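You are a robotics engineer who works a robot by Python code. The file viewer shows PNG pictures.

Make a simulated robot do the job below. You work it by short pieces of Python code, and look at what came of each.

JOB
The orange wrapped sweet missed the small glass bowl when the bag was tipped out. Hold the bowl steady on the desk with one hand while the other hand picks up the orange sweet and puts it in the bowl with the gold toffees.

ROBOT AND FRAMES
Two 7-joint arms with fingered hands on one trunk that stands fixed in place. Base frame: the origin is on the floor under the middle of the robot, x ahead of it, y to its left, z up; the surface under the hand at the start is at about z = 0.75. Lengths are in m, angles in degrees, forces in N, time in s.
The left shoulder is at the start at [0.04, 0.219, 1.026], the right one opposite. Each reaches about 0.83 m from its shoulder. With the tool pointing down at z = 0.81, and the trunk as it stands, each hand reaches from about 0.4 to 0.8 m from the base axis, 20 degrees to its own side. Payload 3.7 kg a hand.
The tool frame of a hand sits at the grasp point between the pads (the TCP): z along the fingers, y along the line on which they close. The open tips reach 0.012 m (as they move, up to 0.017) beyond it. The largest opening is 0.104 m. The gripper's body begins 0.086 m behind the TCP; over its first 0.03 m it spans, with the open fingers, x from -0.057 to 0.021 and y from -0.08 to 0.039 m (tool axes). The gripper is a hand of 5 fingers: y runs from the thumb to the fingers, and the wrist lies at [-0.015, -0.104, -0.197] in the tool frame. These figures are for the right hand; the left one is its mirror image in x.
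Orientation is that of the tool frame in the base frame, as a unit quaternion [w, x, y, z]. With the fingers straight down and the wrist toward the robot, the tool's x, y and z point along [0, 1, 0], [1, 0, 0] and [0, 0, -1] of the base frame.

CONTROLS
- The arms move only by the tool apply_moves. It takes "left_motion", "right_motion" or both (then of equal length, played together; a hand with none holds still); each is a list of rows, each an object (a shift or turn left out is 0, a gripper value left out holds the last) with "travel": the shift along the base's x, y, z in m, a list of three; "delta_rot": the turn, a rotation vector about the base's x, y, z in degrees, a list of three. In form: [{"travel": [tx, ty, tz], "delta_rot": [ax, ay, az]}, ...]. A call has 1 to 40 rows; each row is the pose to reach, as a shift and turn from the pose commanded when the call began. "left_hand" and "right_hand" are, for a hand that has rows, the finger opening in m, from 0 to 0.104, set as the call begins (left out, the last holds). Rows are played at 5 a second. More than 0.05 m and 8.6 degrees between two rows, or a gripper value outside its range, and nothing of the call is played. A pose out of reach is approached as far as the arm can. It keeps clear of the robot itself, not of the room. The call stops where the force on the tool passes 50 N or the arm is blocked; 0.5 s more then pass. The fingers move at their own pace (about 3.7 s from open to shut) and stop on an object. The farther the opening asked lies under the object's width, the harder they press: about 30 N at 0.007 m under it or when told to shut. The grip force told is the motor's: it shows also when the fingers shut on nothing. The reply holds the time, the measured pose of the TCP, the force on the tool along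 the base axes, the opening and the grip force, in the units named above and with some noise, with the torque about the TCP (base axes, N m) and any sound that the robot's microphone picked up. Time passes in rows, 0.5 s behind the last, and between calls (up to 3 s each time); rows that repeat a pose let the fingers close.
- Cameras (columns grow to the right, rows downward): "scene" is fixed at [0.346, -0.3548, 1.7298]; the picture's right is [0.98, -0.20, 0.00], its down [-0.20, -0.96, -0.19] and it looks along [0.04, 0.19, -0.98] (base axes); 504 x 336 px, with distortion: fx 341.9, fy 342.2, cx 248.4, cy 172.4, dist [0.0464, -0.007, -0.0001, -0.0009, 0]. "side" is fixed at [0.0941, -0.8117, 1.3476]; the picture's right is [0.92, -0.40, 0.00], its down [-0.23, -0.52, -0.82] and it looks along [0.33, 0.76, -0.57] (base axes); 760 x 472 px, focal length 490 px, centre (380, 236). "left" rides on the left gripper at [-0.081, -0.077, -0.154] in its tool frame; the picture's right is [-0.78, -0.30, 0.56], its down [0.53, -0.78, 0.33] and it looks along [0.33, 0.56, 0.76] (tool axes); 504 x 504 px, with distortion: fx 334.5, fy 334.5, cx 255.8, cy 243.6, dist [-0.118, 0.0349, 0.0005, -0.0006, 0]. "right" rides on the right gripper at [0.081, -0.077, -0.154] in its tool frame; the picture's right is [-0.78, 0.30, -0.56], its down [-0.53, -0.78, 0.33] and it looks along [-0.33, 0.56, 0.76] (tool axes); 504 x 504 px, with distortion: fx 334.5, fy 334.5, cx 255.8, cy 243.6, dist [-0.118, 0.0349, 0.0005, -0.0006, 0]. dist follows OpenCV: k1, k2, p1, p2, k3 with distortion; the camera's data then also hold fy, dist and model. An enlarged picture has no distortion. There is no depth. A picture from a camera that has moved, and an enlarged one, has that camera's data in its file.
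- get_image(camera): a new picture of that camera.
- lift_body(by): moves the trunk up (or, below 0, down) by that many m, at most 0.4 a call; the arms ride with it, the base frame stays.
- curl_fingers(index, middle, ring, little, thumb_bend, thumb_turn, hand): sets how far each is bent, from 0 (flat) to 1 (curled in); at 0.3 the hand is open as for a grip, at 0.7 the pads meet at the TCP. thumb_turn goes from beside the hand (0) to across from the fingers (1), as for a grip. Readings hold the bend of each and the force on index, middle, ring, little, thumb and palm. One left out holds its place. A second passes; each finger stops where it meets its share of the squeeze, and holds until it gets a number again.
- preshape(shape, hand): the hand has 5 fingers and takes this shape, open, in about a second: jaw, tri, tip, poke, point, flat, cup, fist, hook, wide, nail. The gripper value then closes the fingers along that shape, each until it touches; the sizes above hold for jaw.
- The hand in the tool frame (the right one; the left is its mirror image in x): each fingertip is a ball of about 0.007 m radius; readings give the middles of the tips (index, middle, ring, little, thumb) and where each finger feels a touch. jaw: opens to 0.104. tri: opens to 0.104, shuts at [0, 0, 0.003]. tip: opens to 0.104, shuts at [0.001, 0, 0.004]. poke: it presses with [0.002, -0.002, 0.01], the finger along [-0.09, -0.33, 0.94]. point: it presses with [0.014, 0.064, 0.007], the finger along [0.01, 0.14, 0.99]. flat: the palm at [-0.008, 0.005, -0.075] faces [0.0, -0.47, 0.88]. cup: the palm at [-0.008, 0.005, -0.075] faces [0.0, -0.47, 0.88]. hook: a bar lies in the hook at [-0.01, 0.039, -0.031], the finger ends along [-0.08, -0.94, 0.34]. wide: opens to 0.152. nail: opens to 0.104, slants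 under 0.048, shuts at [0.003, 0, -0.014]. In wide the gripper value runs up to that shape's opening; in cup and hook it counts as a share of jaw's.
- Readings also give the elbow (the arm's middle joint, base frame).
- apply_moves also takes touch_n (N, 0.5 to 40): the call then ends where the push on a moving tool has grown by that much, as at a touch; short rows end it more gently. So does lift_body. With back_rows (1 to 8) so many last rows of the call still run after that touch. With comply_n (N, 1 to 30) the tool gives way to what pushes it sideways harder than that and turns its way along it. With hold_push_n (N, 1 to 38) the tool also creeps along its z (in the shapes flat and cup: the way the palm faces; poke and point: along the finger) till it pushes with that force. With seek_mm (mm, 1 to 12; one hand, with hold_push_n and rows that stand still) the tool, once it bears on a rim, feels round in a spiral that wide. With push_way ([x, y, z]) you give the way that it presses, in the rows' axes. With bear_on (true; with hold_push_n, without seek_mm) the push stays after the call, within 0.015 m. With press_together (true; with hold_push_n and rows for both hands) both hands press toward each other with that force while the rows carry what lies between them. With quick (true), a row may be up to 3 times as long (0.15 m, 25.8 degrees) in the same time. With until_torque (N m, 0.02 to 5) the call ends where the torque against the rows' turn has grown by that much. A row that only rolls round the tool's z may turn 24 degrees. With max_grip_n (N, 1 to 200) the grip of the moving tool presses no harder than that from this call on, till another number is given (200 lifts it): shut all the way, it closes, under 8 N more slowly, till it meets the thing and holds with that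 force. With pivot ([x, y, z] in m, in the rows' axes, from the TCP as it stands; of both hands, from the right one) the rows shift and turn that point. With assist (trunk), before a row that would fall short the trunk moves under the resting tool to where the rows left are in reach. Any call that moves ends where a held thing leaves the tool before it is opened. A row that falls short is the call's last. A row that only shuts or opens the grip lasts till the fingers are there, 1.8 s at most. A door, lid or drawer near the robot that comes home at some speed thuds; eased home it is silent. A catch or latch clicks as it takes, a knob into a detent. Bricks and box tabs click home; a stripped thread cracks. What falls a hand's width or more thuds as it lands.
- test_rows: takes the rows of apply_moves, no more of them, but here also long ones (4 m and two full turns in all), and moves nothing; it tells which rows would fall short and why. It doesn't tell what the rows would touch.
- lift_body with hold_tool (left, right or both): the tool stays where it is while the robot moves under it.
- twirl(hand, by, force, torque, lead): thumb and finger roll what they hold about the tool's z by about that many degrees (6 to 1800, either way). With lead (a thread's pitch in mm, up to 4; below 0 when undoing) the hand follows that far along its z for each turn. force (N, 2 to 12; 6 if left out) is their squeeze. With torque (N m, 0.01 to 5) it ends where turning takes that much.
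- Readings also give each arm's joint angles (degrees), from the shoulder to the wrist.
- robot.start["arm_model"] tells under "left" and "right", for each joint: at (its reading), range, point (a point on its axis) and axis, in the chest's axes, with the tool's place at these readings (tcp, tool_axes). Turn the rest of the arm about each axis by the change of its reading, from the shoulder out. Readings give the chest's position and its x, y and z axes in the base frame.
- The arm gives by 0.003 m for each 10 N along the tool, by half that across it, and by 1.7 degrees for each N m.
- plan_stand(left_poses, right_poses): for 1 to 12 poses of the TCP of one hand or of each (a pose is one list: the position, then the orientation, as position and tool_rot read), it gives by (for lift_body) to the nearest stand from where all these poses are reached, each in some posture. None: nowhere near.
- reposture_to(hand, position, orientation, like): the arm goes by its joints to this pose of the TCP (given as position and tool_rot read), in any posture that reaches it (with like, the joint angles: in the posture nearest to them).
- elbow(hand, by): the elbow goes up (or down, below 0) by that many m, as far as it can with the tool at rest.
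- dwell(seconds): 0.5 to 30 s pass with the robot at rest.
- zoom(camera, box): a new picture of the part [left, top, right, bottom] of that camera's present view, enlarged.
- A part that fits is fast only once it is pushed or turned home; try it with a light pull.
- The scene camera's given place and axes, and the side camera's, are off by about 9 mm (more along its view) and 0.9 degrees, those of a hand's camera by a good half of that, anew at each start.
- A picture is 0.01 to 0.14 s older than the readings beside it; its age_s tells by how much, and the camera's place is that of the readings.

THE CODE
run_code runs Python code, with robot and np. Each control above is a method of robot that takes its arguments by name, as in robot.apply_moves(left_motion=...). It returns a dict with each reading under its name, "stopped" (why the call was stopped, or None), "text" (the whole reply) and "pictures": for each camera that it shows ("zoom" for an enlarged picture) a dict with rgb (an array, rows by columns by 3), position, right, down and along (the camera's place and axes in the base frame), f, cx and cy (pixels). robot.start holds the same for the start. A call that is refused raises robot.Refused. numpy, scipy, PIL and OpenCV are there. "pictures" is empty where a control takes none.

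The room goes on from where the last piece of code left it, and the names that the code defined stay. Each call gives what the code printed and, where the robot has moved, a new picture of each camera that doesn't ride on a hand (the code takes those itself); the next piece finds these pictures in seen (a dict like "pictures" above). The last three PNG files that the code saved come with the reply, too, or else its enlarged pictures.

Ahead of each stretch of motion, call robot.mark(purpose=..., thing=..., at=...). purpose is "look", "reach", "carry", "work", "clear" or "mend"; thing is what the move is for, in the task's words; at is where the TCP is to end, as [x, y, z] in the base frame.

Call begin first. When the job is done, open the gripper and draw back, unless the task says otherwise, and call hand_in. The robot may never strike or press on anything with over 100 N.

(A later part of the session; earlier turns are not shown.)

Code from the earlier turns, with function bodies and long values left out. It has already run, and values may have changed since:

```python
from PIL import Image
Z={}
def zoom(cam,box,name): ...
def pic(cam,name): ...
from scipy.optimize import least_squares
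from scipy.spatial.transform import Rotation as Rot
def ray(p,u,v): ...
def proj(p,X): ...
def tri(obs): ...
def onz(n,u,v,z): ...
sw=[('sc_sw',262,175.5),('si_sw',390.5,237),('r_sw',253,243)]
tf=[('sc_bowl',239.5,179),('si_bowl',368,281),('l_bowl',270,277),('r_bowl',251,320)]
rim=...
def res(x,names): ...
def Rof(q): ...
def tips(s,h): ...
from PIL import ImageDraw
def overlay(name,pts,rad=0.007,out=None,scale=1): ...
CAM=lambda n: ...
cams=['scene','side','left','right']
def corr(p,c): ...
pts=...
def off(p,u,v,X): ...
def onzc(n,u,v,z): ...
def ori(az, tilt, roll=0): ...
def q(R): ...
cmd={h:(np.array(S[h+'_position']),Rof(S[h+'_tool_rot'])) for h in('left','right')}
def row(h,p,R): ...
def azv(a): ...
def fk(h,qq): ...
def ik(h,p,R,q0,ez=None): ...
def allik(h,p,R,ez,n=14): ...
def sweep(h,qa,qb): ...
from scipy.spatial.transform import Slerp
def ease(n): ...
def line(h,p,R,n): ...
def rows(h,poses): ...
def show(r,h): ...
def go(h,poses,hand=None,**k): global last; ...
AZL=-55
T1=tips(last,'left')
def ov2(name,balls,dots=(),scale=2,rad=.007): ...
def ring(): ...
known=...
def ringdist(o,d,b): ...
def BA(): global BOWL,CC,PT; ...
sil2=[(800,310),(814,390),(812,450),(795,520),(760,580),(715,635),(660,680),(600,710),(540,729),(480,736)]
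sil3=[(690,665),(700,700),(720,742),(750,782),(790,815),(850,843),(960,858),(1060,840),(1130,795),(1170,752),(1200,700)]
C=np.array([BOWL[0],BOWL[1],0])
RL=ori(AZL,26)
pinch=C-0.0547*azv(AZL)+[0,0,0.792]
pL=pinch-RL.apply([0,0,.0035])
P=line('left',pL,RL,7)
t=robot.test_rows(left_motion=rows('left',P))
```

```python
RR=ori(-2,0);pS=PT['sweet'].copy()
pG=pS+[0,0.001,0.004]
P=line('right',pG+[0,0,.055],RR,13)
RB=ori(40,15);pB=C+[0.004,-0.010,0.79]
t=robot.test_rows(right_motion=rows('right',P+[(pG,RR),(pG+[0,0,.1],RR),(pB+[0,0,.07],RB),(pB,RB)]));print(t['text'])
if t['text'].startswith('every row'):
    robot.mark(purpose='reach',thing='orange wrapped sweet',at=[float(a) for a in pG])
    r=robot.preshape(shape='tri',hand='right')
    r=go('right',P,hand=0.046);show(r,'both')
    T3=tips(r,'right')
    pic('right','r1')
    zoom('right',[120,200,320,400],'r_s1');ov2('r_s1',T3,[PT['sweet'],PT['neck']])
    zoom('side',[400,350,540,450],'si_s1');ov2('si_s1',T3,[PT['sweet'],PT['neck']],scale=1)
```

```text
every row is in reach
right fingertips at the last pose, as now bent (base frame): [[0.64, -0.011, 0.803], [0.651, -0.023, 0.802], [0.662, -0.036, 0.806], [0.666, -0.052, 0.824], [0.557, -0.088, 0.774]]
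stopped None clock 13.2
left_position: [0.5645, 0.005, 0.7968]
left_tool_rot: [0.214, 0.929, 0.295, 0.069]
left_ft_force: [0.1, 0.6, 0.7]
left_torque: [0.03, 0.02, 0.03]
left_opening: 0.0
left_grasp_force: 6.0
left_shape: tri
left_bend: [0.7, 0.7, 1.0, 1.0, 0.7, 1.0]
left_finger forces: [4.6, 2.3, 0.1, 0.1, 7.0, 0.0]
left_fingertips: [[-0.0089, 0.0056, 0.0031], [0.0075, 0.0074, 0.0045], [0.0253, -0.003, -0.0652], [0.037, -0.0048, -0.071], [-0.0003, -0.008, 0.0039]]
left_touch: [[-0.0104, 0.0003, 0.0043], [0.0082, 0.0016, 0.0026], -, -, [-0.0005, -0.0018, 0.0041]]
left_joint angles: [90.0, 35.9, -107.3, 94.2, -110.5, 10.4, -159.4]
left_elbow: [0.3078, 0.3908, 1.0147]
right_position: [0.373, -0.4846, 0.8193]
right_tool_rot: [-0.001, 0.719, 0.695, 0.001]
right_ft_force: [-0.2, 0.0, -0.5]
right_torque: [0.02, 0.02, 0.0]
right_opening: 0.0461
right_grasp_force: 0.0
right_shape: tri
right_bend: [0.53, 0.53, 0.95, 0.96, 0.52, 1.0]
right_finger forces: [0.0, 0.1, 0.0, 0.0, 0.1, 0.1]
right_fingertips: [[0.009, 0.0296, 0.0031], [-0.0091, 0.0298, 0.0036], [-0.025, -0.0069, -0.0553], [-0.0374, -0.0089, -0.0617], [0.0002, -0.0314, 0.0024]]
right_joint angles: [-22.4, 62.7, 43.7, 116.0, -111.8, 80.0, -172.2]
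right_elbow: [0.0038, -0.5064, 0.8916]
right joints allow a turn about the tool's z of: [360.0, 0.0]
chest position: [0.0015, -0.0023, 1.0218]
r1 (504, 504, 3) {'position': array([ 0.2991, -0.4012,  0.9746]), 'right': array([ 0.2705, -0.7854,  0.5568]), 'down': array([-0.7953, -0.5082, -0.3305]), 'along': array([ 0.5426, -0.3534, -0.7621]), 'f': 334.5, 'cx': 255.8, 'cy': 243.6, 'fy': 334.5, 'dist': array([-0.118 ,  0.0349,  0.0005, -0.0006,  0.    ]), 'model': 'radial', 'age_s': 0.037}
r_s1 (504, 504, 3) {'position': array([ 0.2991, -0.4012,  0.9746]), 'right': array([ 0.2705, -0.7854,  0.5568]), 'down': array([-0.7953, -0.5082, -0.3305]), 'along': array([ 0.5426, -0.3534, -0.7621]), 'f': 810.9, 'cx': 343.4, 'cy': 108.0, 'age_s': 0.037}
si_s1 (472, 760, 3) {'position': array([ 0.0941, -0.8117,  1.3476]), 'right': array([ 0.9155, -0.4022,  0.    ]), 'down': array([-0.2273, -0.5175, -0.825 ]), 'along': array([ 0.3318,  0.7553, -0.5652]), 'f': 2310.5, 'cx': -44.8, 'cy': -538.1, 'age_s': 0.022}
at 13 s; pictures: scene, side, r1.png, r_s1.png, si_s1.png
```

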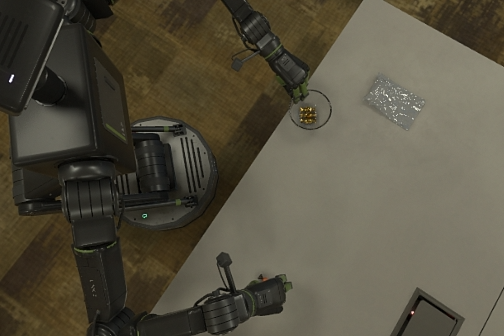

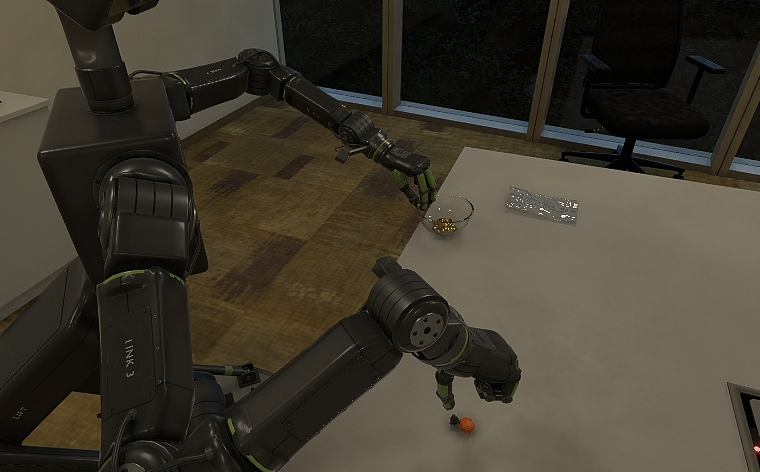

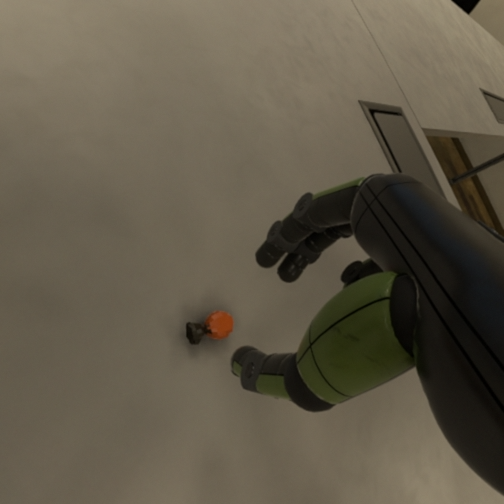

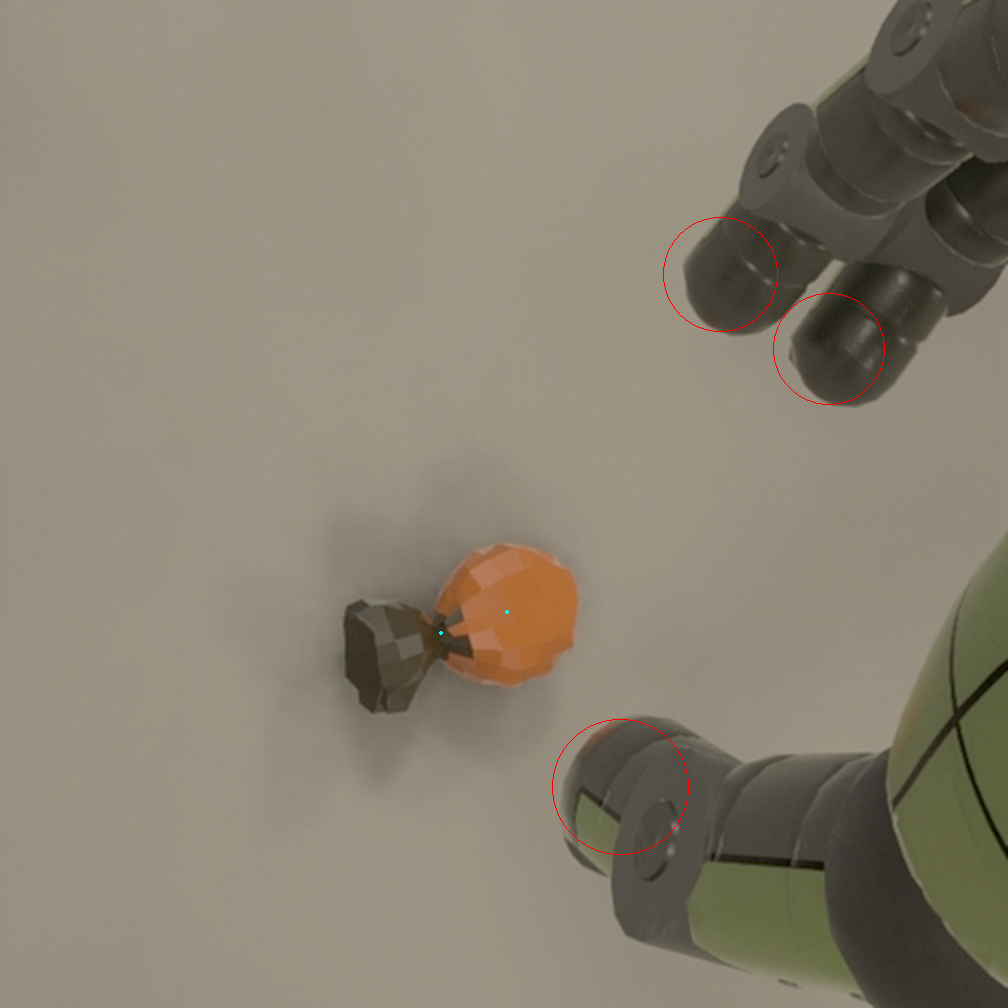

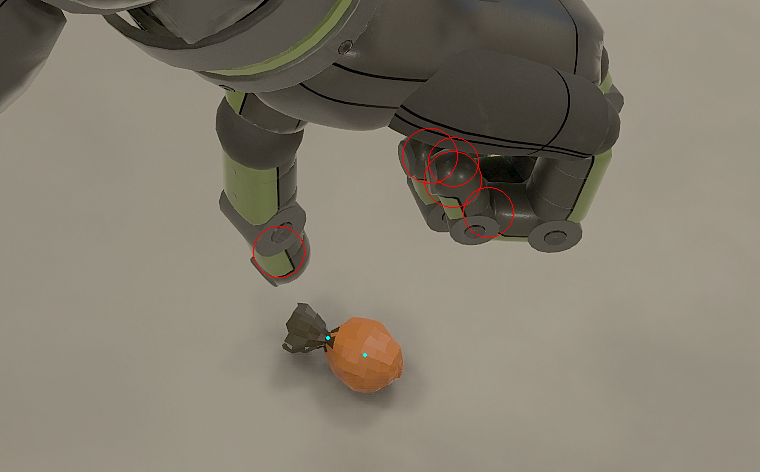

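```python
known+=[('r_s1',740/2,277/2,T3[0],.0007),('r_s1',847/2,351/2,T3[1],.0007),('r_s1',632/2,795/2,T3[4],.002),('si_s1',283,254,T3[4],.0015),('si_s1',454,174,T3[3],.001)]
pts['sweet']=sw+[('r_s1',507/2,615/2)];pts['neck'].append(('r_s1',440/2,638/2))
BA()
print('sweet dia',143/2/810.9*((PT['sweet']-Z['r_s1']['position'])@Z['r_s1']['along']))
qN=np.array(last['right_joint angles'])
CH=np.array(last['chest position']);CA=np.array(last['chest axes']).T
for az in(-2,-6,-10):
    RR=ori(az,0)
    for azb,tb in((25,10),(40,15)):
        RB=ori(azb,tb)
        t=robot.test_rows(right_motion=rows('right',[(pG,RR),(pG+[0,0,.07],RR),(pB+[0,0,.07],RB),(pB,RB)]));print(az,azb,tb,t['text'].split('\n')[0])
print(t.keys())
for az in(-2,-8):
  for ez in(.8,.85,.9,.95):
    x,e,el=ik('right',pG,ori(az,0),qN,ez);print('grasp',az,ez,x.round(0),round(e,1),el)
for azb,tb in((25,10),(40,15)):
  for ez in(.8,.85,.9,.95,1.0):
    x,e,el=ik('right',pB,ori(azb,tb),[60,30,-60,90,-130,60,-150],ez);print('bowl',azb,ez,x.round(0),round(e,1),el)
```

```text
scene [ 0.0048  0.0016 -0.0134] [-0.3915 -0.105  -0.3573]
side [ 0.004  -0.0016 -0.0022] [0.2104 0.1538 0.0672]
left [-0.0017 -0.0037  0.0041] [ 0.2024 -0.3929  0.0254]
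right [-0.0051  0.0008  0.0045] [ 0.0057 -0.343   0.2248]
bowl [ 0.5967 -0.0439  0.8056  0.0588] [0.0007 0.0006 0.0007 0.0003]
sweet [ 0.3722 -0.4883  0.7586] [0.001  0.0009 0.0018]
neck [ 0.365  -0.4797  0.7594] [0.001  0.0009 0.0018]
tf [ 0.5966 -0.0443  0.7622] [0.0009 0.0008 0.0012]
tf1 [ 0.5996 -0.0266  0.7623] [0.0009 0.0008 0.0013]
tf3 [ 0.5934 -0.0621  0.762 ] [0.0009 0.0008 0.0012]
rms 0.5186123383252511 1.8504308249243195
sweet dia 0.020726766138228922
-2 25 10 right hand would fall short: row 3, 4 (row 3: joint 1, 2 at its end (1 is at the shoulder); short by 0.038 m and 2.0 degrees; another posture of the arm reaches the last pose; with assist the robot looks for a place from which the rows are in reach)
-2 40 15 right hand would fall short: row 3, 4 (row 3: joint 1, 2 at its end (1 is at the shoulder); short by 0.017 m and 2.0 degrees; another posture of the arm reaches the last pose; with assist the robot looks for a place from which the rows are in reach)
-6 25 10 right hand would fall short: row 3, 4 (row 3: joint 1, 2 at its end (1 is at the shoulder); short by 0.038 m and 2.0 degrees; another posture of the arm reaches the last pose; with assist the robot looks for a place from which the rows are in reach)
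-6 40 15 right hand would fall short: row 3, 4 (row 3: joint 1, 2 at its end (1 is at the shoulder); short by 0.017 m and 2.0 degrees; another posture of the arm reaches the last pose; with assist the robot looks for a place from which the rows are in reach)
-10 25 10 right hand would fall short: row 3, 4 (row 3: joint 1, 2 at its end (1 is at the shoulder); short by 0.039 m and 3.0 degrees; another posture of the arm reaches the last pose; with assist the robot looks for a place from which the rows are in reach)
-10 40 15 right hand would fall short: row 3, 4 (row 3: joint 1, 2 at its end (1 is at the shoulder); short by 0.017 m and 2.0 degrees; another posture of the arm reaches the last pose; with assist the robot looks for a place from which the rows are in reach)
dict_keys(['stopped', 'text', 'right hand would fall short', 'right fingertips at the last pose, as now bent (base frame)', 'pictures'])
grasp -2 0.8 [ -32.   62.   40.  114. -114.   67. -172.] 0.3 [-0.0191 -0.5069  0.8996]
grasp -2 0.85 [ -33.   63.   41.  114. -114.   67. -172.] 0.1 [-0.0193 -0.5073  0.9008]
grasp -2 0.9 [ -33.   63.   41.  114. -114.   66. -172.] 0.0 [-0.0196 -0.5078  0.9021]
grasp -2 0.95 [ -50.   69.   49.  114. -110.   57. -168.] 0.0 [-0.0246 -0.5223  0.9496]
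grasp -8 0.8 [ -17.   51.   36.  116. -125.   81. -172.] 0.1 [ 0.002  -0.4746  0.8363]
grasp -8 0.85 [ -20.   54.   37.  116. -124.   78. -170.] 0.0 [-0.0044 -0.4831  0.8501]
grasp -8 0.9 [ -33.   62.   40.  116. -119.   68. -164.] 0.0 [-0.0192 -0.5069  0.8999]
grasp -8 0.95 [ -50.   70.   48.  116. -116.   58. -158.] 0.0 [-0.0241 -0.5224  0.9496]
bowl 25 0.8 [  44.    9.  -28.   91. -156.   79. -172.] 0.0 [ 0.2733 -0.258   0.8091]
bowl 25 0.85 [  53.   20.  -45.   91. -146.   72. -158.] 0.0 [ 0.2907 -0.3146  0.8504]
bowl 25 0.9 [  63.   27.  -62.   91. -138.   64. -147.] 0.0 [ 0.3043 -0.3487  0.9   ]
bowl 25 0.95 [  74.   31.  -78.   91. -133.   56. -138.] 0.0 [ 0.3141 -0.3649  0.9497]
bowl 25 1.0 [  86.   31.  -94.   91. -128.   48. -130.] 0.0 [ 0.3211 -0.368   0.9995]
bowl 40 0.8 [  57.   29.  -53.   89. -127.   55. -172.] 0.1 [ 0.2877 -0.3573  0.8769]
bowl 40 0.85 [  57.   29.  -53.   89. -127.   55. -172.] 0.1 [ 0.2879 -0.3576  0.8775]
bowl 40 0.9 [  62.   31.  -61.   89. -124.   51. -168.] 0.0 [ 0.2928 -0.3699  0.9   ]
bowl 40 0.95 [  74.   35.  -79.   89. -119.   41. -160.] 0.0 [ 0.3023 -0.3852  0.9497]
bowl 40 1.0 [  86.   35.  -96.   89. -115.   32. -152.] 0.0 [ 0.3101 -0.3871  0.9994]
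at 13 s; pictures: scene, side
```

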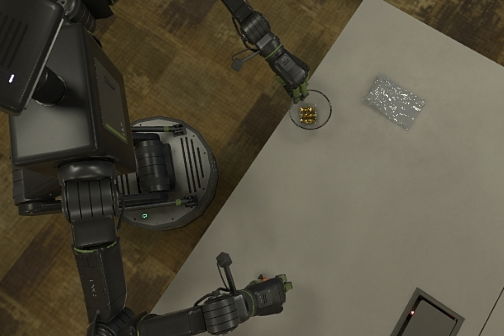

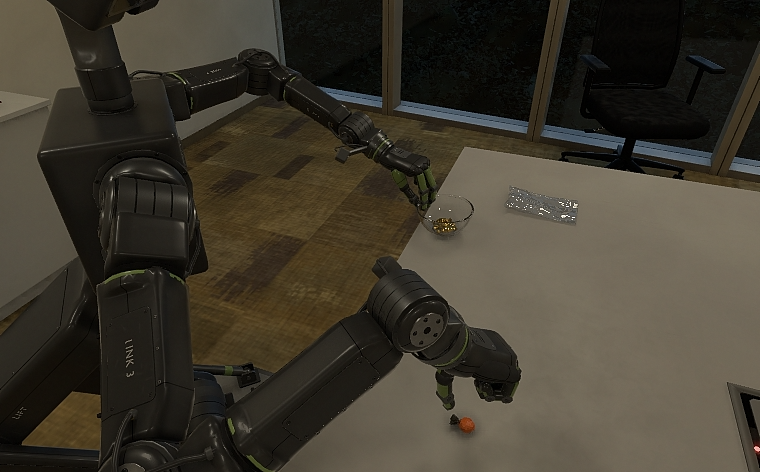

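```python
RR=ori(-4,0);pG=np.array([0.3727,-0.4887,0.7632])
P=line('right',pG,RR,7)
t=robot.test_rows(right_motion=rows('right',P));print(t['text'])
if t['text'].startswith('every row'):
    robot.mark(purpose='reach',thing='orange wrapped sweet',at=[float(a) for a in pG])
    r=go('right',P,hand=0.036);show(r,'both')
    T4=tips(r,'right')
    zoom('right',[160,200,360,400],'r_s2');ov2('r_s2',T4,[PT['sweet'],PT['neck']])
    zoom('side',[400,360,540,460],'si_s2');ov2('si_s2',T4,[PT['sweet'],PT['neck']],scale=1)
```

```text
every row is in reach
right fingertips at the last pose, as now bent (base frame): [[0.402, -0.479, 0.76], [0.401, -0.497, 0.76], [0.363, -0.511, 0.819], [0.36, -0.523, 0.825], [0.341, -0.484, 0.761]]
stopped None clock 14.9
left_position: [0.5644, 0.005, 0.7968]
left_tool_rot: [0.214, 0.929, 0.295, 0.069]
left_ft_force: [0.0, 1.0, 1.7]
left_torque: [0.0, -0.01, 0.04]
left_opening: 0.0
left_grasp_force: 5.6
left_shape: tri
left_bend: [0.7, 0.7, 1.0, 1.0, 0.7, 1.0]
left_finger forces: [4.6, 2.3, 0.1, 0.1, 7.0, 0.1]
left_fingertips: [[-0.0089, 0.0056, 0.0031], [0.0075, 0.0074, 0.0045], [0.0253, -0.003, -0.0652], [0.037, -0.0048, -0.071], [-0.0003, -0.008, 0.0039]]
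left_touch: [[-0.0099, 0.0013, 0.004], [0.0084, 0.0015, 0.0029], -, -, [0.0003, -0.002, 0.0042]]
left_joint angles: [90.0, 35.9, -107.3, 94.2, -110.5, 10.4, -159.4]
left_elbow: [0.3078, 0.3908, 1.0147]
right_position: [0.3722, -0.4859, 0.7639]
right_tool_rot: [0.0, 0.731, 0.682, 0.0]
right_ft_force: [0.4, -0.2, -0.1]
right_torque: [-0.05, -0.03, 0.01]
right_opening: 0.0364
right_grasp_force: 0.0
right_shape: tri
right_bend: [0.57, 0.56, 0.95, 0.96, 0.56, 1.0]
right_finger forces: [0.0, 0.0, 0.1, 0.1, 0.0, 0.0]
right_fingertips: [[0.008, 0.0255, 0.0039], [-0.0097, 0.0253, 0.003], [-0.025, -0.0069, -0.0553], [-0.0374, -0.0078, -0.0623], [0.0003, -0.0259, 0.0025]]
right_joint angles: [-24.9, 57.7, 38.1, 115.6, -118.7, 73.1, -172.1]
right_elbow: [-0.0123, -0.4955, 0.8693]
right joints allow a turn about the tool's z of: [80.0, 0.0]
chest position: [0.0014, -0.0023, 1.0218]
r_s2 (504, 504, 3) {'position': array([ 0.301 , -0.3976,  0.9169]), 'right': array([ 0.2425, -0.7932,  0.5586]), 'down': array([-0.8125, -0.4807, -0.3298]), 'along': array([ 0.5301, -0.3739, -0.7611]), 'f': 813.8, 'cx': 240.8, 'cy': 108.4, 'age_s': 0.036}
si_s2 (472, 760, 3) {'position': array([ 0.0941, -0.8117,  1.3476]), 'right': array([ 0.9155, -0.4022,  0.    ]), 'down': array([-0.2273, -0.5175, -0.825 ]), 'along': array([ 0.3318,  0.7553, -0.5652]), 'f': 2310.5, 'cx': -44.8, 'cy': -585.3, 'age_s': 0.021}
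at 15 s; pictures: scene, side, r_s2.png, si_s2.png
```

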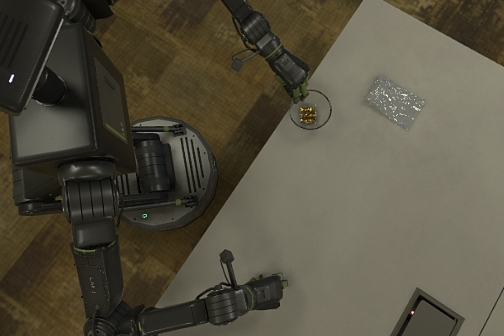

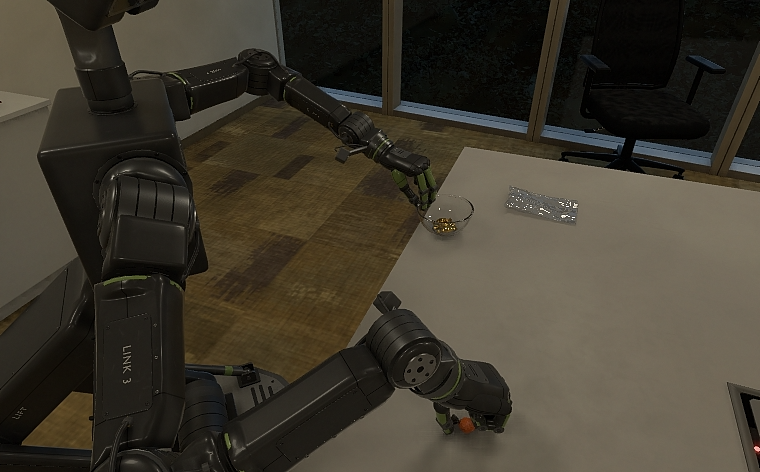

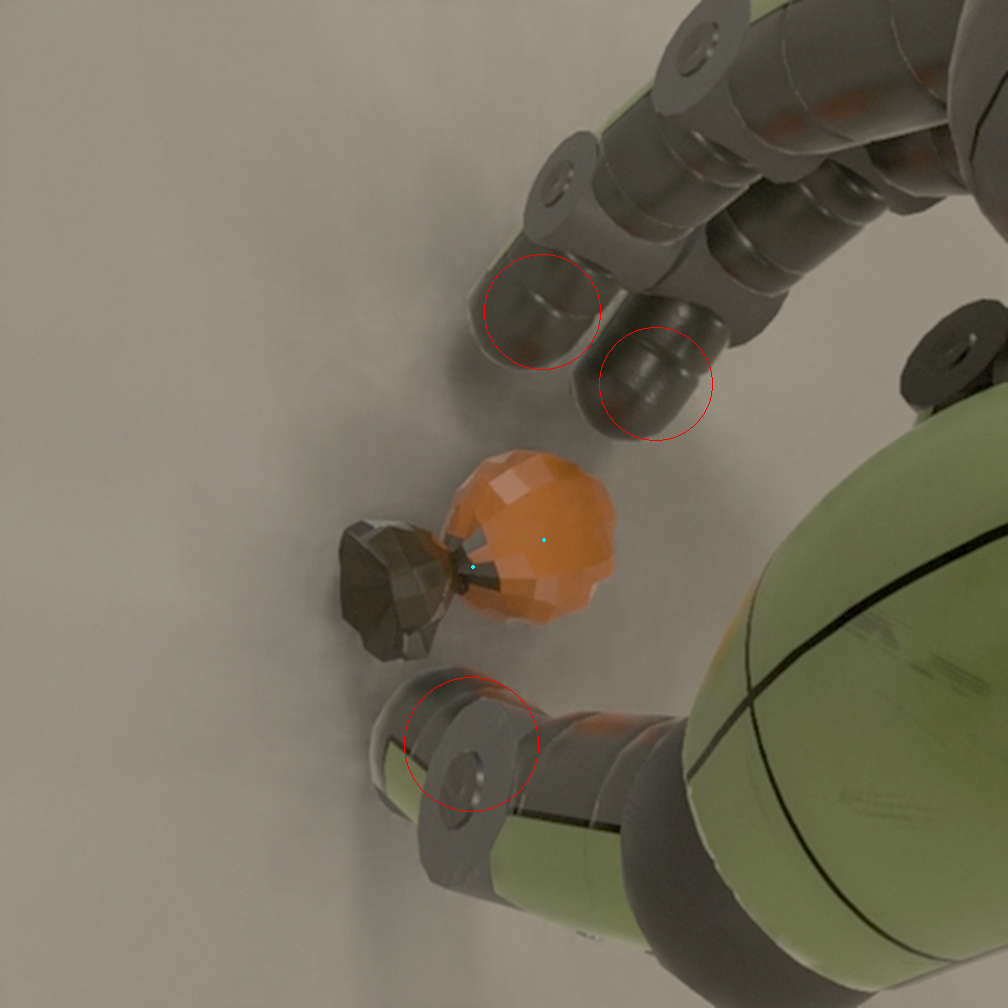

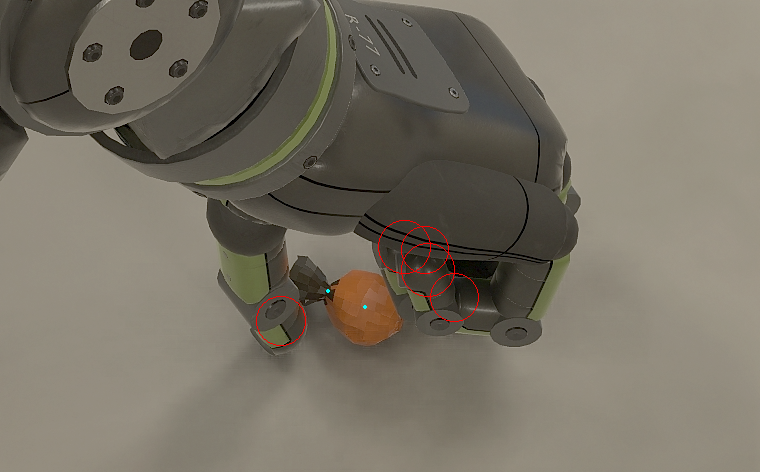

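```python
pG=pG+[0,-0.002,-0.0003]
r=go('right',[(pG,RR),(pG,RR)],hand=0.0,max_grip_n=6);show(r,'both')
T4=tips(r,'right')
zoom('right',[160,200,360,400],'r_s3');ov2('r_s3',T4,[PT['sweet'],PT['neck']])
zoom('side',[400,360,540,460],'si_s3');ov2('si_s3',T4,[PT['sweet'],PT['neck']],scale=1)
```

```text
stopped None clock 15.8
left_position: [0.5644, 0.005, 0.7968]
left_tool_rot: [0.214, 0.929, 0.295, 0.069]
left_ft_force: [0.2, -0.4, 1.3]
left_torque: [-0.02, -0.01, 0.01]
left_opening: 0.0
left_grasp_force: 6.0
left_shape: tri
left_bend: [0.7, 0.7, 1.0, 1.0, 0.7, 1.0]
left_finger forces: [4.5, 2.3, 0.0, 0.1, 6.9, 0.0]
left_fingertips: [[-0.0089, 0.0056, 0.0031], [0.0075, 0.0074, 0.0045], [0.0253, -0.003, -0.0652], [0.037, -0.0048, -0.071], [-0.0003, -0.008, 0.0039]]
left_touch: [[-0.0094, 0.0008, 0.004], [0.0082, 0.0021, 0.0027], -, -, [-0.0015, -0.0017, 0.004]]
left_joint angles: [90.0, 35.9, -107.3, 94.2, -110.5, 10.4, -159.4]
left_elbow: [0.3078, 0.3908, 1.0147]
right_position: [0.3722, -0.4884, 0.7646]
right_tool_rot: [0.0, 0.731, 0.682, 0.0]
right_ft_force: [1.0, 0.4, 0.4]
right_torque: [0.01, 0.01, 0.01]
right_opening: 0.0156
right_grasp_force: 0.1
right_shape: tri
right_bend: [0.64, 0.64, 0.95, 0.96, 0.63, 1.0]
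right_finger forces: [0.1, 0.8, 0.0, 0.1, 0.9, 0.1]
right_fingertips: [[0.0079, 0.015, 0.0035], [-0.0085, 0.014, 0.0046], [-0.025, -0.0069, -0.0553], [-0.0374, -0.0078, -0.0623], [-0.0002, -0.0165, 0.0031]]
right_touch: [-, [-0.0048, 0.009, 0.0044], -, -, [0.0003, -0.0099, 0.0038]]
right_joint angles: [-24.8, 57.9, 38.3, 115.3, -118.5, 73.1, -172.4]
right_elbow: [-0.0096, -0.494, 0.871]
right joints allow a turn about the tool's z of: [90.0, 0.0]
chest position: [0.0014, -0.0023, 1.0218]
r_s3 (504, 504, 3) {'position': array([ 0.3021, -0.4008,  0.9181]), 'right': array([ 0.2412, -0.794 ,  0.558 ]), 'down': array([-0.8132, -0.4791, -0.3302]), 'along': array([ 0.5296, -0.3742, -0.7613]), 'f': 813.8, 'cx': 240.8, 'cy': 108.4, 'age_s': 0.019}
si_s3 (472, 760, 3) {'position': array([ 0.0941, -0.8117,  1.3476]), 'right': array([ 0.9155, -0.4022,  0.    ]), 'down': array([-0.2273, -0.5175, -0.825 ]), 'along': array([ 0.3318,  0.7553, -0.5652]), 'f': 2310.5, 'cx': -44.8, 'cy': -585.3, 'age_s': 0.037}
at 16 s; pictures: scene, side, r_s3.png, si_s3.png
```

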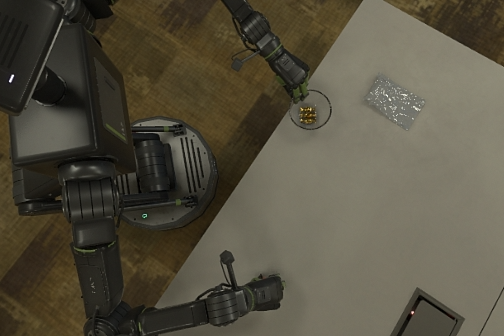

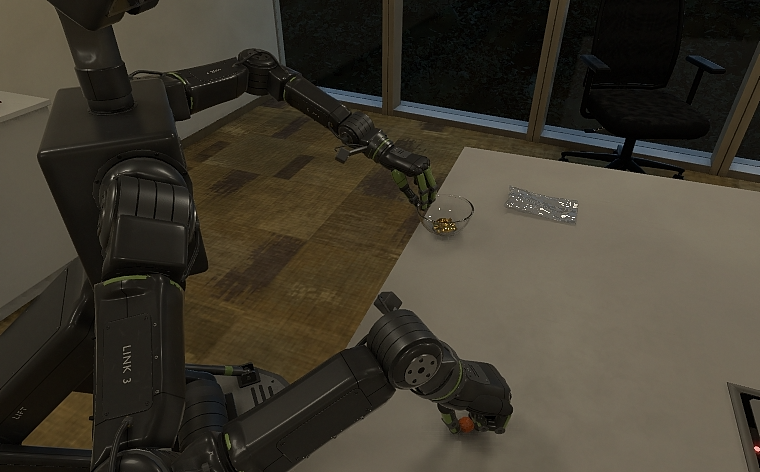

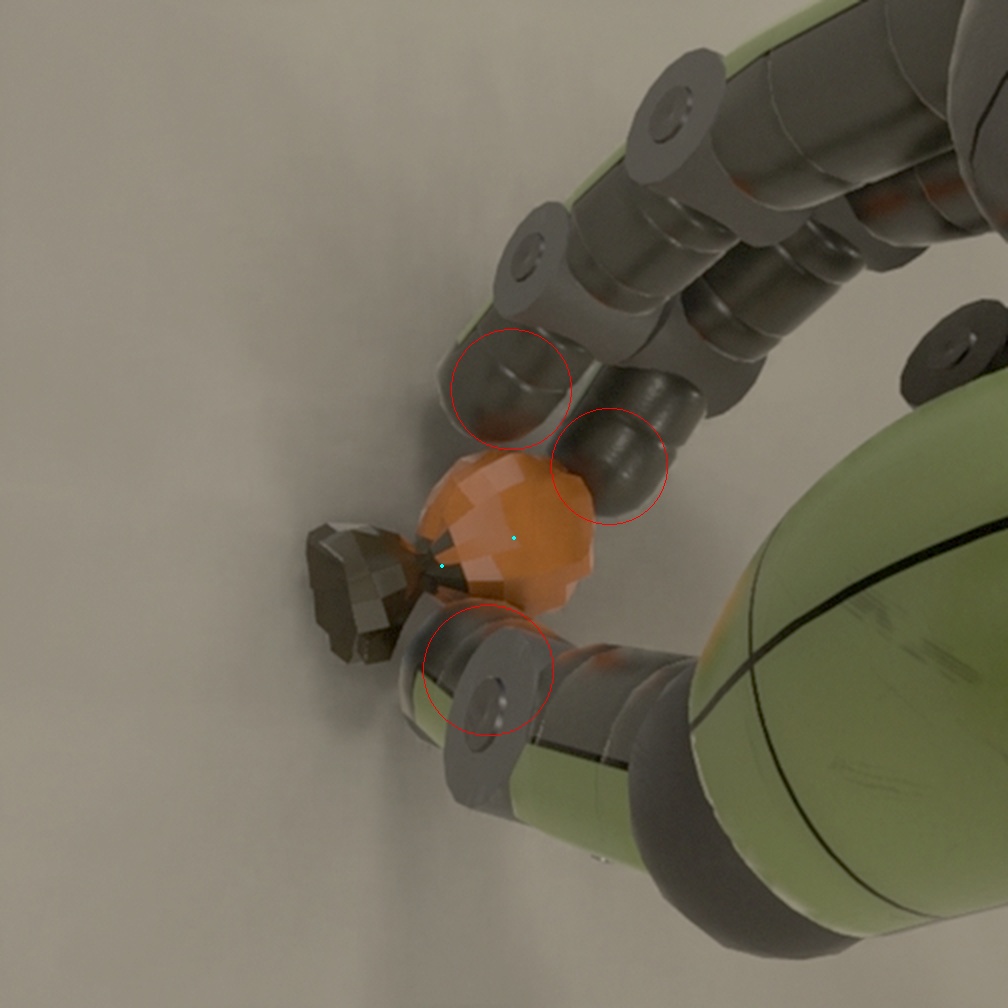

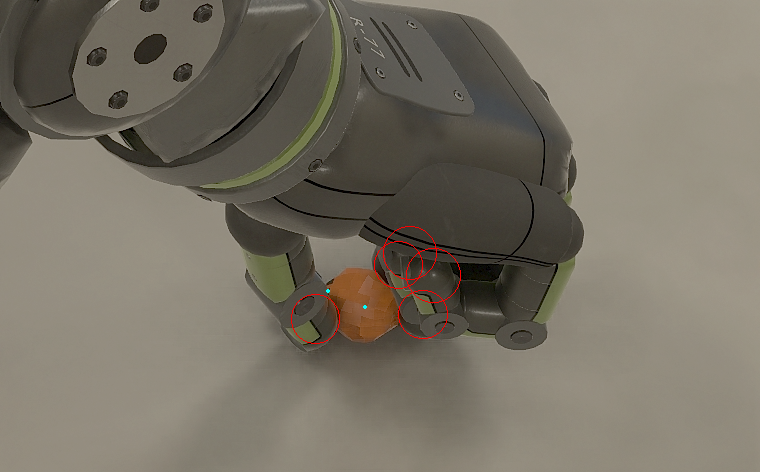

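```python
def tric(obs):
    A=np.zeros((3,3));b=np.zeros(3)
    for n,u,v in obs:
        o,d=ray(corr(Z[n],CC[CAM(n)]),u,v);M=np.eye(3)-np.outer(d,d);A+=M;b+=M@o
    return np.linalg.solve(A,b)
pl=np.array(last['left_position']);Rl=Rof(last['left_tool_rot'])
J={}
for k,a,b in[('iP',(293,170),(406,284)),('mP',(343,153),(483,265)),('iD',(297,218),(407,316)),('mD',(338,208),(470,297)),('iM',(270,62),(397,192)),('mM',(305,38),(457,145))]:
    J[k]=Rl.inv().apply(tric([('si_b2',*a),('sc_b2',b[0]/2,b[1]/2)])-pl);print(k,J[k])
def handpts(side,op):
    h=op/2;d=np.array([0,h,0])
    ch=[([J['iM'],J['iP']+d*.4,J['iD']+d*.75,[-.009,.007+h,.004]],.010),([J['mM'],J['mP']+d*.4,J['mD']+d*.75,[.008,.007+h,.004]],.010),
    ([[0,-.007-h,.003],[0,-.025-h*.8,-.012],[0,-.043-h*.5,-.04]],.010),([[0,-.045-h*.5,-.045],[0,-.055,-.1]],.017),
    ([[.03,.02,-.085],[.03,.03,-.045],[.027,.008,-.042]],.01),([[.048,.012,-.085],[.046,.025,-.05],[.04,.005,-.048]],.01),
    ([[0,.015,-.095],[.005,-.06,-.135]],.022),([[.035,.01,-.095],[.03,-.06,-.135]],.022),([[.015,-.06,-.14],[.015,-.104,-.197]],.042),
    ([[-.081,-.077,-.154],[-.085,-.083,-.163]],.026),([[-.081,-.083,-.163],[0,-.07,-.16]],.01)]
    P=[];r=[]
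    for c,rad in ch:
        c=np.array(c,float)
        for a,b in zip(c,c[1:]):
            for s in np.linspace(0,1,6):P.append(a+(b-a)*s);r.append(rad)
    P=np.array(P)
    if side=='right':P[:,0]*=-1
    return P,np.array(r)
LP,Lr=handpts('left',0);LP=pl+Rl.apply(LP)
C2=np.array([0.5955,-0.043,0])
def clear(p,R,op):
    P,r=handpts('right',op);P=p+R.apply(P)
    D=np.linalg.norm(P[:,None]-LP[None],axis=2)-r[:,None]-Lr[None]
    rr=np.hypot(*(P[:,:2]-C2[:2]).T)
    prof=np.array([[.0565,.806],[.054,.795],[.0525,.79],[.051,.785],[.049,.78],[.047,.775],[.044,.77],[.04,.765]])
    Db=np.hypot(rr[:,None]-prof[:,0],P[:,2:3]-prof[:,1])-r[:,None]
    return round(D.min(),3),round(Db.min(),3)
for azb,tb in((20,15),(30,15),(40,15),(40,25)):
    for o in([0,0],[0.004,-.010],[.008,-.012]):
        print(azb,tb,o,[clear(C2+[o[0],o[1],z],ori(azb,tb),.034) for z in(.783,.81,.85)])
def bez(Pc,s):
    Pc=[np.array(a,float) for a in Pc]
    while len(Pc)>1:Pc=[a+(b-a)*s for a,b in zip(Pc,Pc[1:])]
    return Pc[0]
def carry(RB,pe,n=22,lift=.11):
    p0,Ra=cmd['right'];sl=Slerp([0,1],Rot.concatenate([Ra,RB]))
    Pc=[p0,p0+[0,0,lift],pe+[-.01,-.03,.05],pe];out=[]
    for s in np.arange(1,n+1)/n:
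        s=0.5*s+0.5*s*s*(3-2*s);p=bez(Pc,s)
        f=np.clip(np.linalg.norm((p-p0)[:2])/np.linalg.norm((pe-p0)[:2]),0,1);out.append((p,sl(f)))
    return out
for azb,tb in((20,15),(30,15),(40,15),(30,25),(40,25)):
    RB=ori(azb,tb);pB=C2+[.004,-.010,.785];P=carry(RB,pB+[0,0,.05])
    print(azb,tb,robot.test_rows(right_motion=rows('right',P+[(pB,RB)]))['text'].split('\n')[0])
print(max(np.linalg.norm(a[0]-b[0]) for a,b in zip(P,P[1:])))
zoom('right',[160,200,360,400],'r_s4')
```

```text
iP [-0.016   0.0244 -0.0334]
mP [ 0.0043  0.0372 -0.0294]
iD [-0.0151  0.0175 -0.0121]
mD [ 0.0044  0.0253 -0.0059]
iM [-0.0143  0.0319 -0.0796]
mM [ 0.0088  0.036  -0.0796]
20 15 [0, 0] [(np.float64(0.01), np.float64(-0.008)), (np.float64(0.014), np.float64(0.006)), (np.float64(0.021), np.float64(0.037))]
20 15 [0.004, -0.01] [(np.float64(0.018), np.float64(-0.008)), (np.float64(0.022), np.float64(0.005)), (np.float64(0.029), np.float64(0.037))]
20 15 [0.008, -0.012] [(np.float64(0.023), np.float64(-0.009)), (np.float64(0.026), np.float64(0.007)), (np.float64(0.033), np.float64(0.037))]
30 15 [0, 0] [(np.float64(0.006), np.float64(-0.008)), (np.float64(0.009), np.float64(0.006)), (np.float64(0.017), np.float64(0.037))]
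30 15 [0.004, -0.01] [(np.float64(0.015), np.float64(-0.007)), (np.float64(0.017), np.float64(0.004)), (np.float64(0.025), np.float64(0.036))]
30 15 [0.008, -0.012] [(np.float64(0.019), np.float64(-0.007)), (np.float64(0.021), np.float64(0.005)), (np.float64(0.029), np.float64(0.036))]
40 15 [0, 0] [(np.float64(0.002), np.float64(-0.008)), (np.float64(0.005), np.float64(0.006)), (np.float64(0.013), np.float64(0.037))]
40 15 [0.004, -0.01] [(np.float64(0.011), np.float64(-0.008)), (np.float64(0.012), np.float64(0.003)), (np.float64(0.021), np.float64(0.035))]
40 15 [0.008, -0.012] [(np.float64(0.015), np.float64(-0.008)), (np.float64(0.017), np.float64(0.003)), (np.float64(0.025), np.float64(0.035))]
40 25 [0, 0] [(np.float64(0.0), np.float64(-0.008)), (np.float64(0.003), np.float64(-0.0)), (np.float64(0.015), np.float64(0.032))]
40 25 [0.004, -0.01] [(np.float64(0.01), np.float64(-0.008)), (np.float64(0.011), np.float64(-0.003)), (np.float64(0.022), np.float64(0.03))]
40 25 [0.008, -0.012] [(np.float64(0.015), np.float64(-0.008)), (np.float64(0.016), np.float64(-0.003)), (np.float64(0.026), np.float64(0.03))]
20 15 right hand would fall short: row 18, 19, 20, 21, 22, 23 (row 18: joint 1, 2 at its end (1 is at the shoulder); short by 0.005 m and 0.0 degrees; another posture of the arm reaches the last pose; with assist the robot looks for a place from which the rows are in reach)
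30 15 right hand would fall short: row 19, 20, 21, 22, 23 (row 19: joint 1, 2 at its end (1 is at the shoulder); short by 0.009 m and 1.0 degrees; another posture of the arm reaches the last pose; with assist the robot looks for a place from which the rows are in reach)
40 15 right hand would fall short: row 19, 20, 21, 22, 23 (row 19: joint 1, 2 at its end (1 is at the shoulder); short by 0.004 m and 0.0 degrees; another posture of the arm reaches the last pose; with assist the robot looks for a place from which the rows are in reach)
30 25 right hand would fall short: row 20, 21, 22, 23 (row 20: joint 1, 2 at its end (1 is at the shoulder); short by 0.009 m and 1.0 degrees; another posture of the arm reaches the last pose; with assist the robot looks for a place from which the rows are in reach)
40 25 right hand would fall short: row 21, 22, 23 (row 21: joint 1, 2 at its end (1 is at the shoulder); short by 0.009 m and 1.0 degrees; another posture of the arm reaches the last pose; with assist the robot looks for a place from which the rows are in reach)
0.04070201275822616
r_s4 (504, 504, 3) {'position': array([ 0.3021, -0.4008,  0.9181]), 'right': array([ 0.2412, -0.794 ,  0.558 ]), 'down': array([-0.8132, -0.4791, -0.3302]), 'along': array([ 0.5296, -0.3742, -0.7613]), 'f': 813.8, 'cx': 240.8, 'cy': 108.4, 'age_s': 0.019}
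at 16 s; pictures: scene, side, r_s4.png
```

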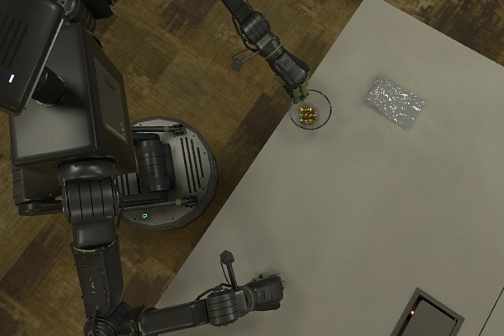

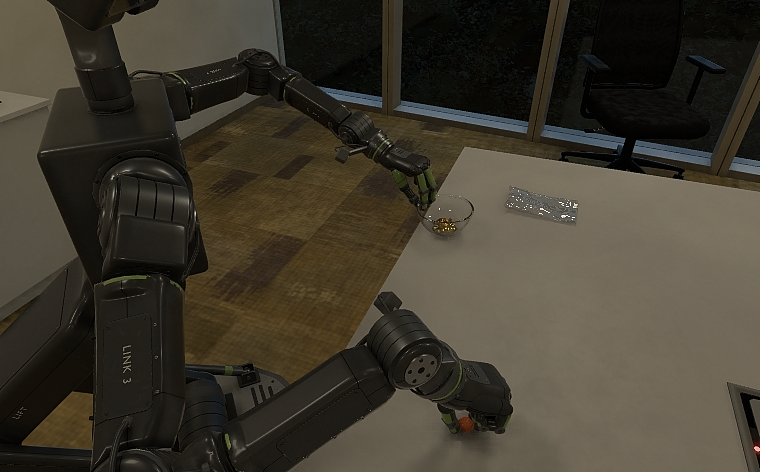

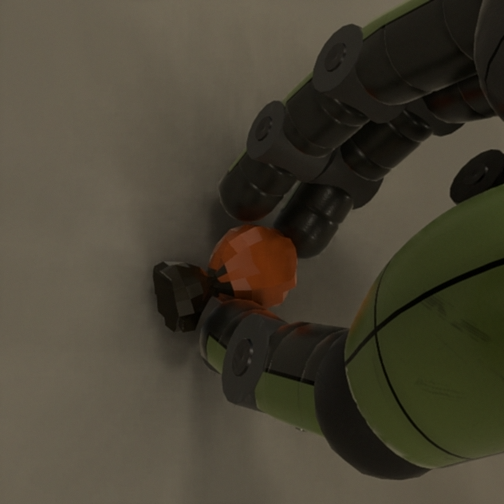

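```python
def onplane(n,u,v,p,R,x=0):
    o,d=ray(corr(Z[n],CC[CAM(n)]),u,v);o=R.inv().apply(o-p);d=R.inv().apply(d);return o+d*(x-o[0])/d[0]
print('thumb L',onplane('si_b2',240,205,pl,Rl),onplane('si_b2',190,148,pl,Rl),onplane('si_b2',160,75,pl,Rl))
print('thumb L tri',Rl.inv().apply(tric([('si_b2',190,148),('sc_b2',318/2,198/2)])-pl))
pr=np.array(last['right_position']);Rr=Rof(last['right_tool_rot'])
print('thumb R',Rr.inv().apply(tric([('si_s3',303,290),('r_s3',540/2,712/2)])-pr),Rr.inv().apply(tric([('si_s3',258,222),('r_s3',745/2,760/2)])-pr))
for azb,tb in((0,0),(10,0),(20,0),(10,-8),(20,-8),(20,8)):
    for o in([0.004,-.004],[0.008,-.006],[.012,-.006]):
        print(azb,tb,o,[tuple(map(float,clear(C2+[o[0],o[1],z],ori(azb,tb),.028))) for z in(.785,.81,.85)])
for azb,tb in((0,0),(10,0),(20,0),(10,-8)):
  for lift in (.06,.11,.18):
    RB=ori(azb,tb);pB=C2+[.008,-.006,.785];P=carry(RB,pB+[0,0,.05],lift=lift)
    print(azb,tb,lift,robot.test_rows(right_motion=rows('right',P+[(pB,RB)]))['text'].split('\n')[0][:170])
```

```text
thumb L [ 0.     -0.0186 -0.0169] [ 0.     -0.0319 -0.0463] [-0.     -0.0323 -0.0805]
thumb L tri [-0.0143 -0.0165 -0.0499]
thumb R [ 0.0007 -0.0223 -0.0114] [ 0.0039 -0.0346 -0.0463]
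0 0 [0.004, -0.004] [(0.005, 0.001), (0.014, 0.009), (0.018, 0.039)]
0 0 [0.008, -0.006] [(0.004, -0.003), (0.015, 0.005), (0.02, 0.037)]
0 0 [0.012, -0.006] [(0.003, -0.006), (0.015, 0.002), (0.021, 0.035)]
10 0 [0.004, -0.004] [(0.014, 0.002), (0.022, 0.009), (0.022, 0.04)]
10 0 [0.008, -0.006] [(0.013, -0.002), (0.024, 0.006), (0.024, 0.037)]
10 0 [0.012, -0.006] [(0.012, -0.006), (0.024, 0.003), (0.025, 0.035)]
20 0 [0.004, -0.004] [(0.024, 0.002), (0.023, 0.01), (0.023, 0.04)]
20 0 [0.008, -0.006] [(0.024, -0.001), (0.027, 0.007), (0.027, 0.037)]
20 0 [0.012, -0.006] [(0.022, -0.005), (0.028, 0.004), (0.028, 0.035)]
10 -8 [0.004, -0.004] [(0.014, -0.004), (0.022, 0.007), (0.023, 0.037)]
10 -8 [0.008, -0.006] [(0.013, -0.007), (0.024, 0.003), (0.025, 0.035)]
10 -8 [0.012, -0.006] [(0.012, -0.009), (0.024, -0.001), (0.025, 0.033)]
20 -8 [0.004, -0.004] [(0.02, -0.003), (0.023, 0.007), (0.022, 0.037)]
20 -8 [0.008, -0.006] [(0.019, -0.006), (0.028, 0.004), (0.027, 0.035)]
20 -8 [0.012, -0.006] [(0.018, -0.008), (0.028, 0.0), (0.029, 0.033)]
20 8 [0.004, -0.004] [(0.019, -0.001), (0.021, 0.014), (0.024, 0.042)]
20 8 [0.008, -0.006] [(0.024, -0.0), (0.025, 0.011), (0.027, 0.04)]
20 8 [0.012, -0.006] [(0.028, -0.002), (0.029, 0.008), (0.028, 0.038)]
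0 0 0.06 every row is in reach
0 0 0.11 right hand would fall short: row 16, 17, 18, 19, 20, 21, 22, 23 (row 16: joint 1, 2 at its end (1 is at the shoulder); short by 0.011 m and 0.0 degrees; another posture o
0 0 0.18 right hand would fall short: row 16, 17, 18, 19, 20, 21, 22, 23 (row 16: joint 1, 2 at its end (1 is at the shoulder); short by 0.01 m and 0.0 degrees; another posture of
10 0 0.06 every row is in reach
10 0 0.11 right hand would fall short: row 17, 18, 19, 20, 21, 22, 23 (row 17: joint 1, 2 at its end (1 is at the shoulder); short by 0.025 m and 1.0 degrees; another posture of th
10 0 0.18 right hand would fall short: row 17, 18, 19, 20, 21, 22, 23 (row 17: joint 1, 2 at its end (1 is at the shoulder); short by 0.024 m and 1.0 degrees; another posture of th
20 0 0.06 every row is in reach
20 0 0.11 right hand would fall short: row 17, 18, 19, 20, 21, 22, 23 (row 17: joint 1, 2 at its end (1 is at the shoulder); short by 0.016 m and 1.0 degrees; another posture of th
20 0 0.18 right hand would fall short: row 17, 18, 19, 20, 21, 22, 23 (row 17: joint 1, 2 at its end (1 is at the shoulder); short by 0.015 m and 1.0 degrees; another posture of th
10 -8 0.06 every row is in reach
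10 -8 0.11 right hand would fall short: row 16, 17, 18, 19, 20, 21, 22, 23 (row 16: joint 1, 2 at its end (1 is at the shoulder); short by 0.016 m and 1.0 degrees; another posture o
10 -8 0.18 right hand would fall short: row 16, 17, 18, 19, 20, 21, 22, 23 (row 16: joint 1, 2 at its end (1 is at the shoulder); short by 0.014 m and 0.0 degrees; another posture o
at 16 s; pictures: scene, side
```

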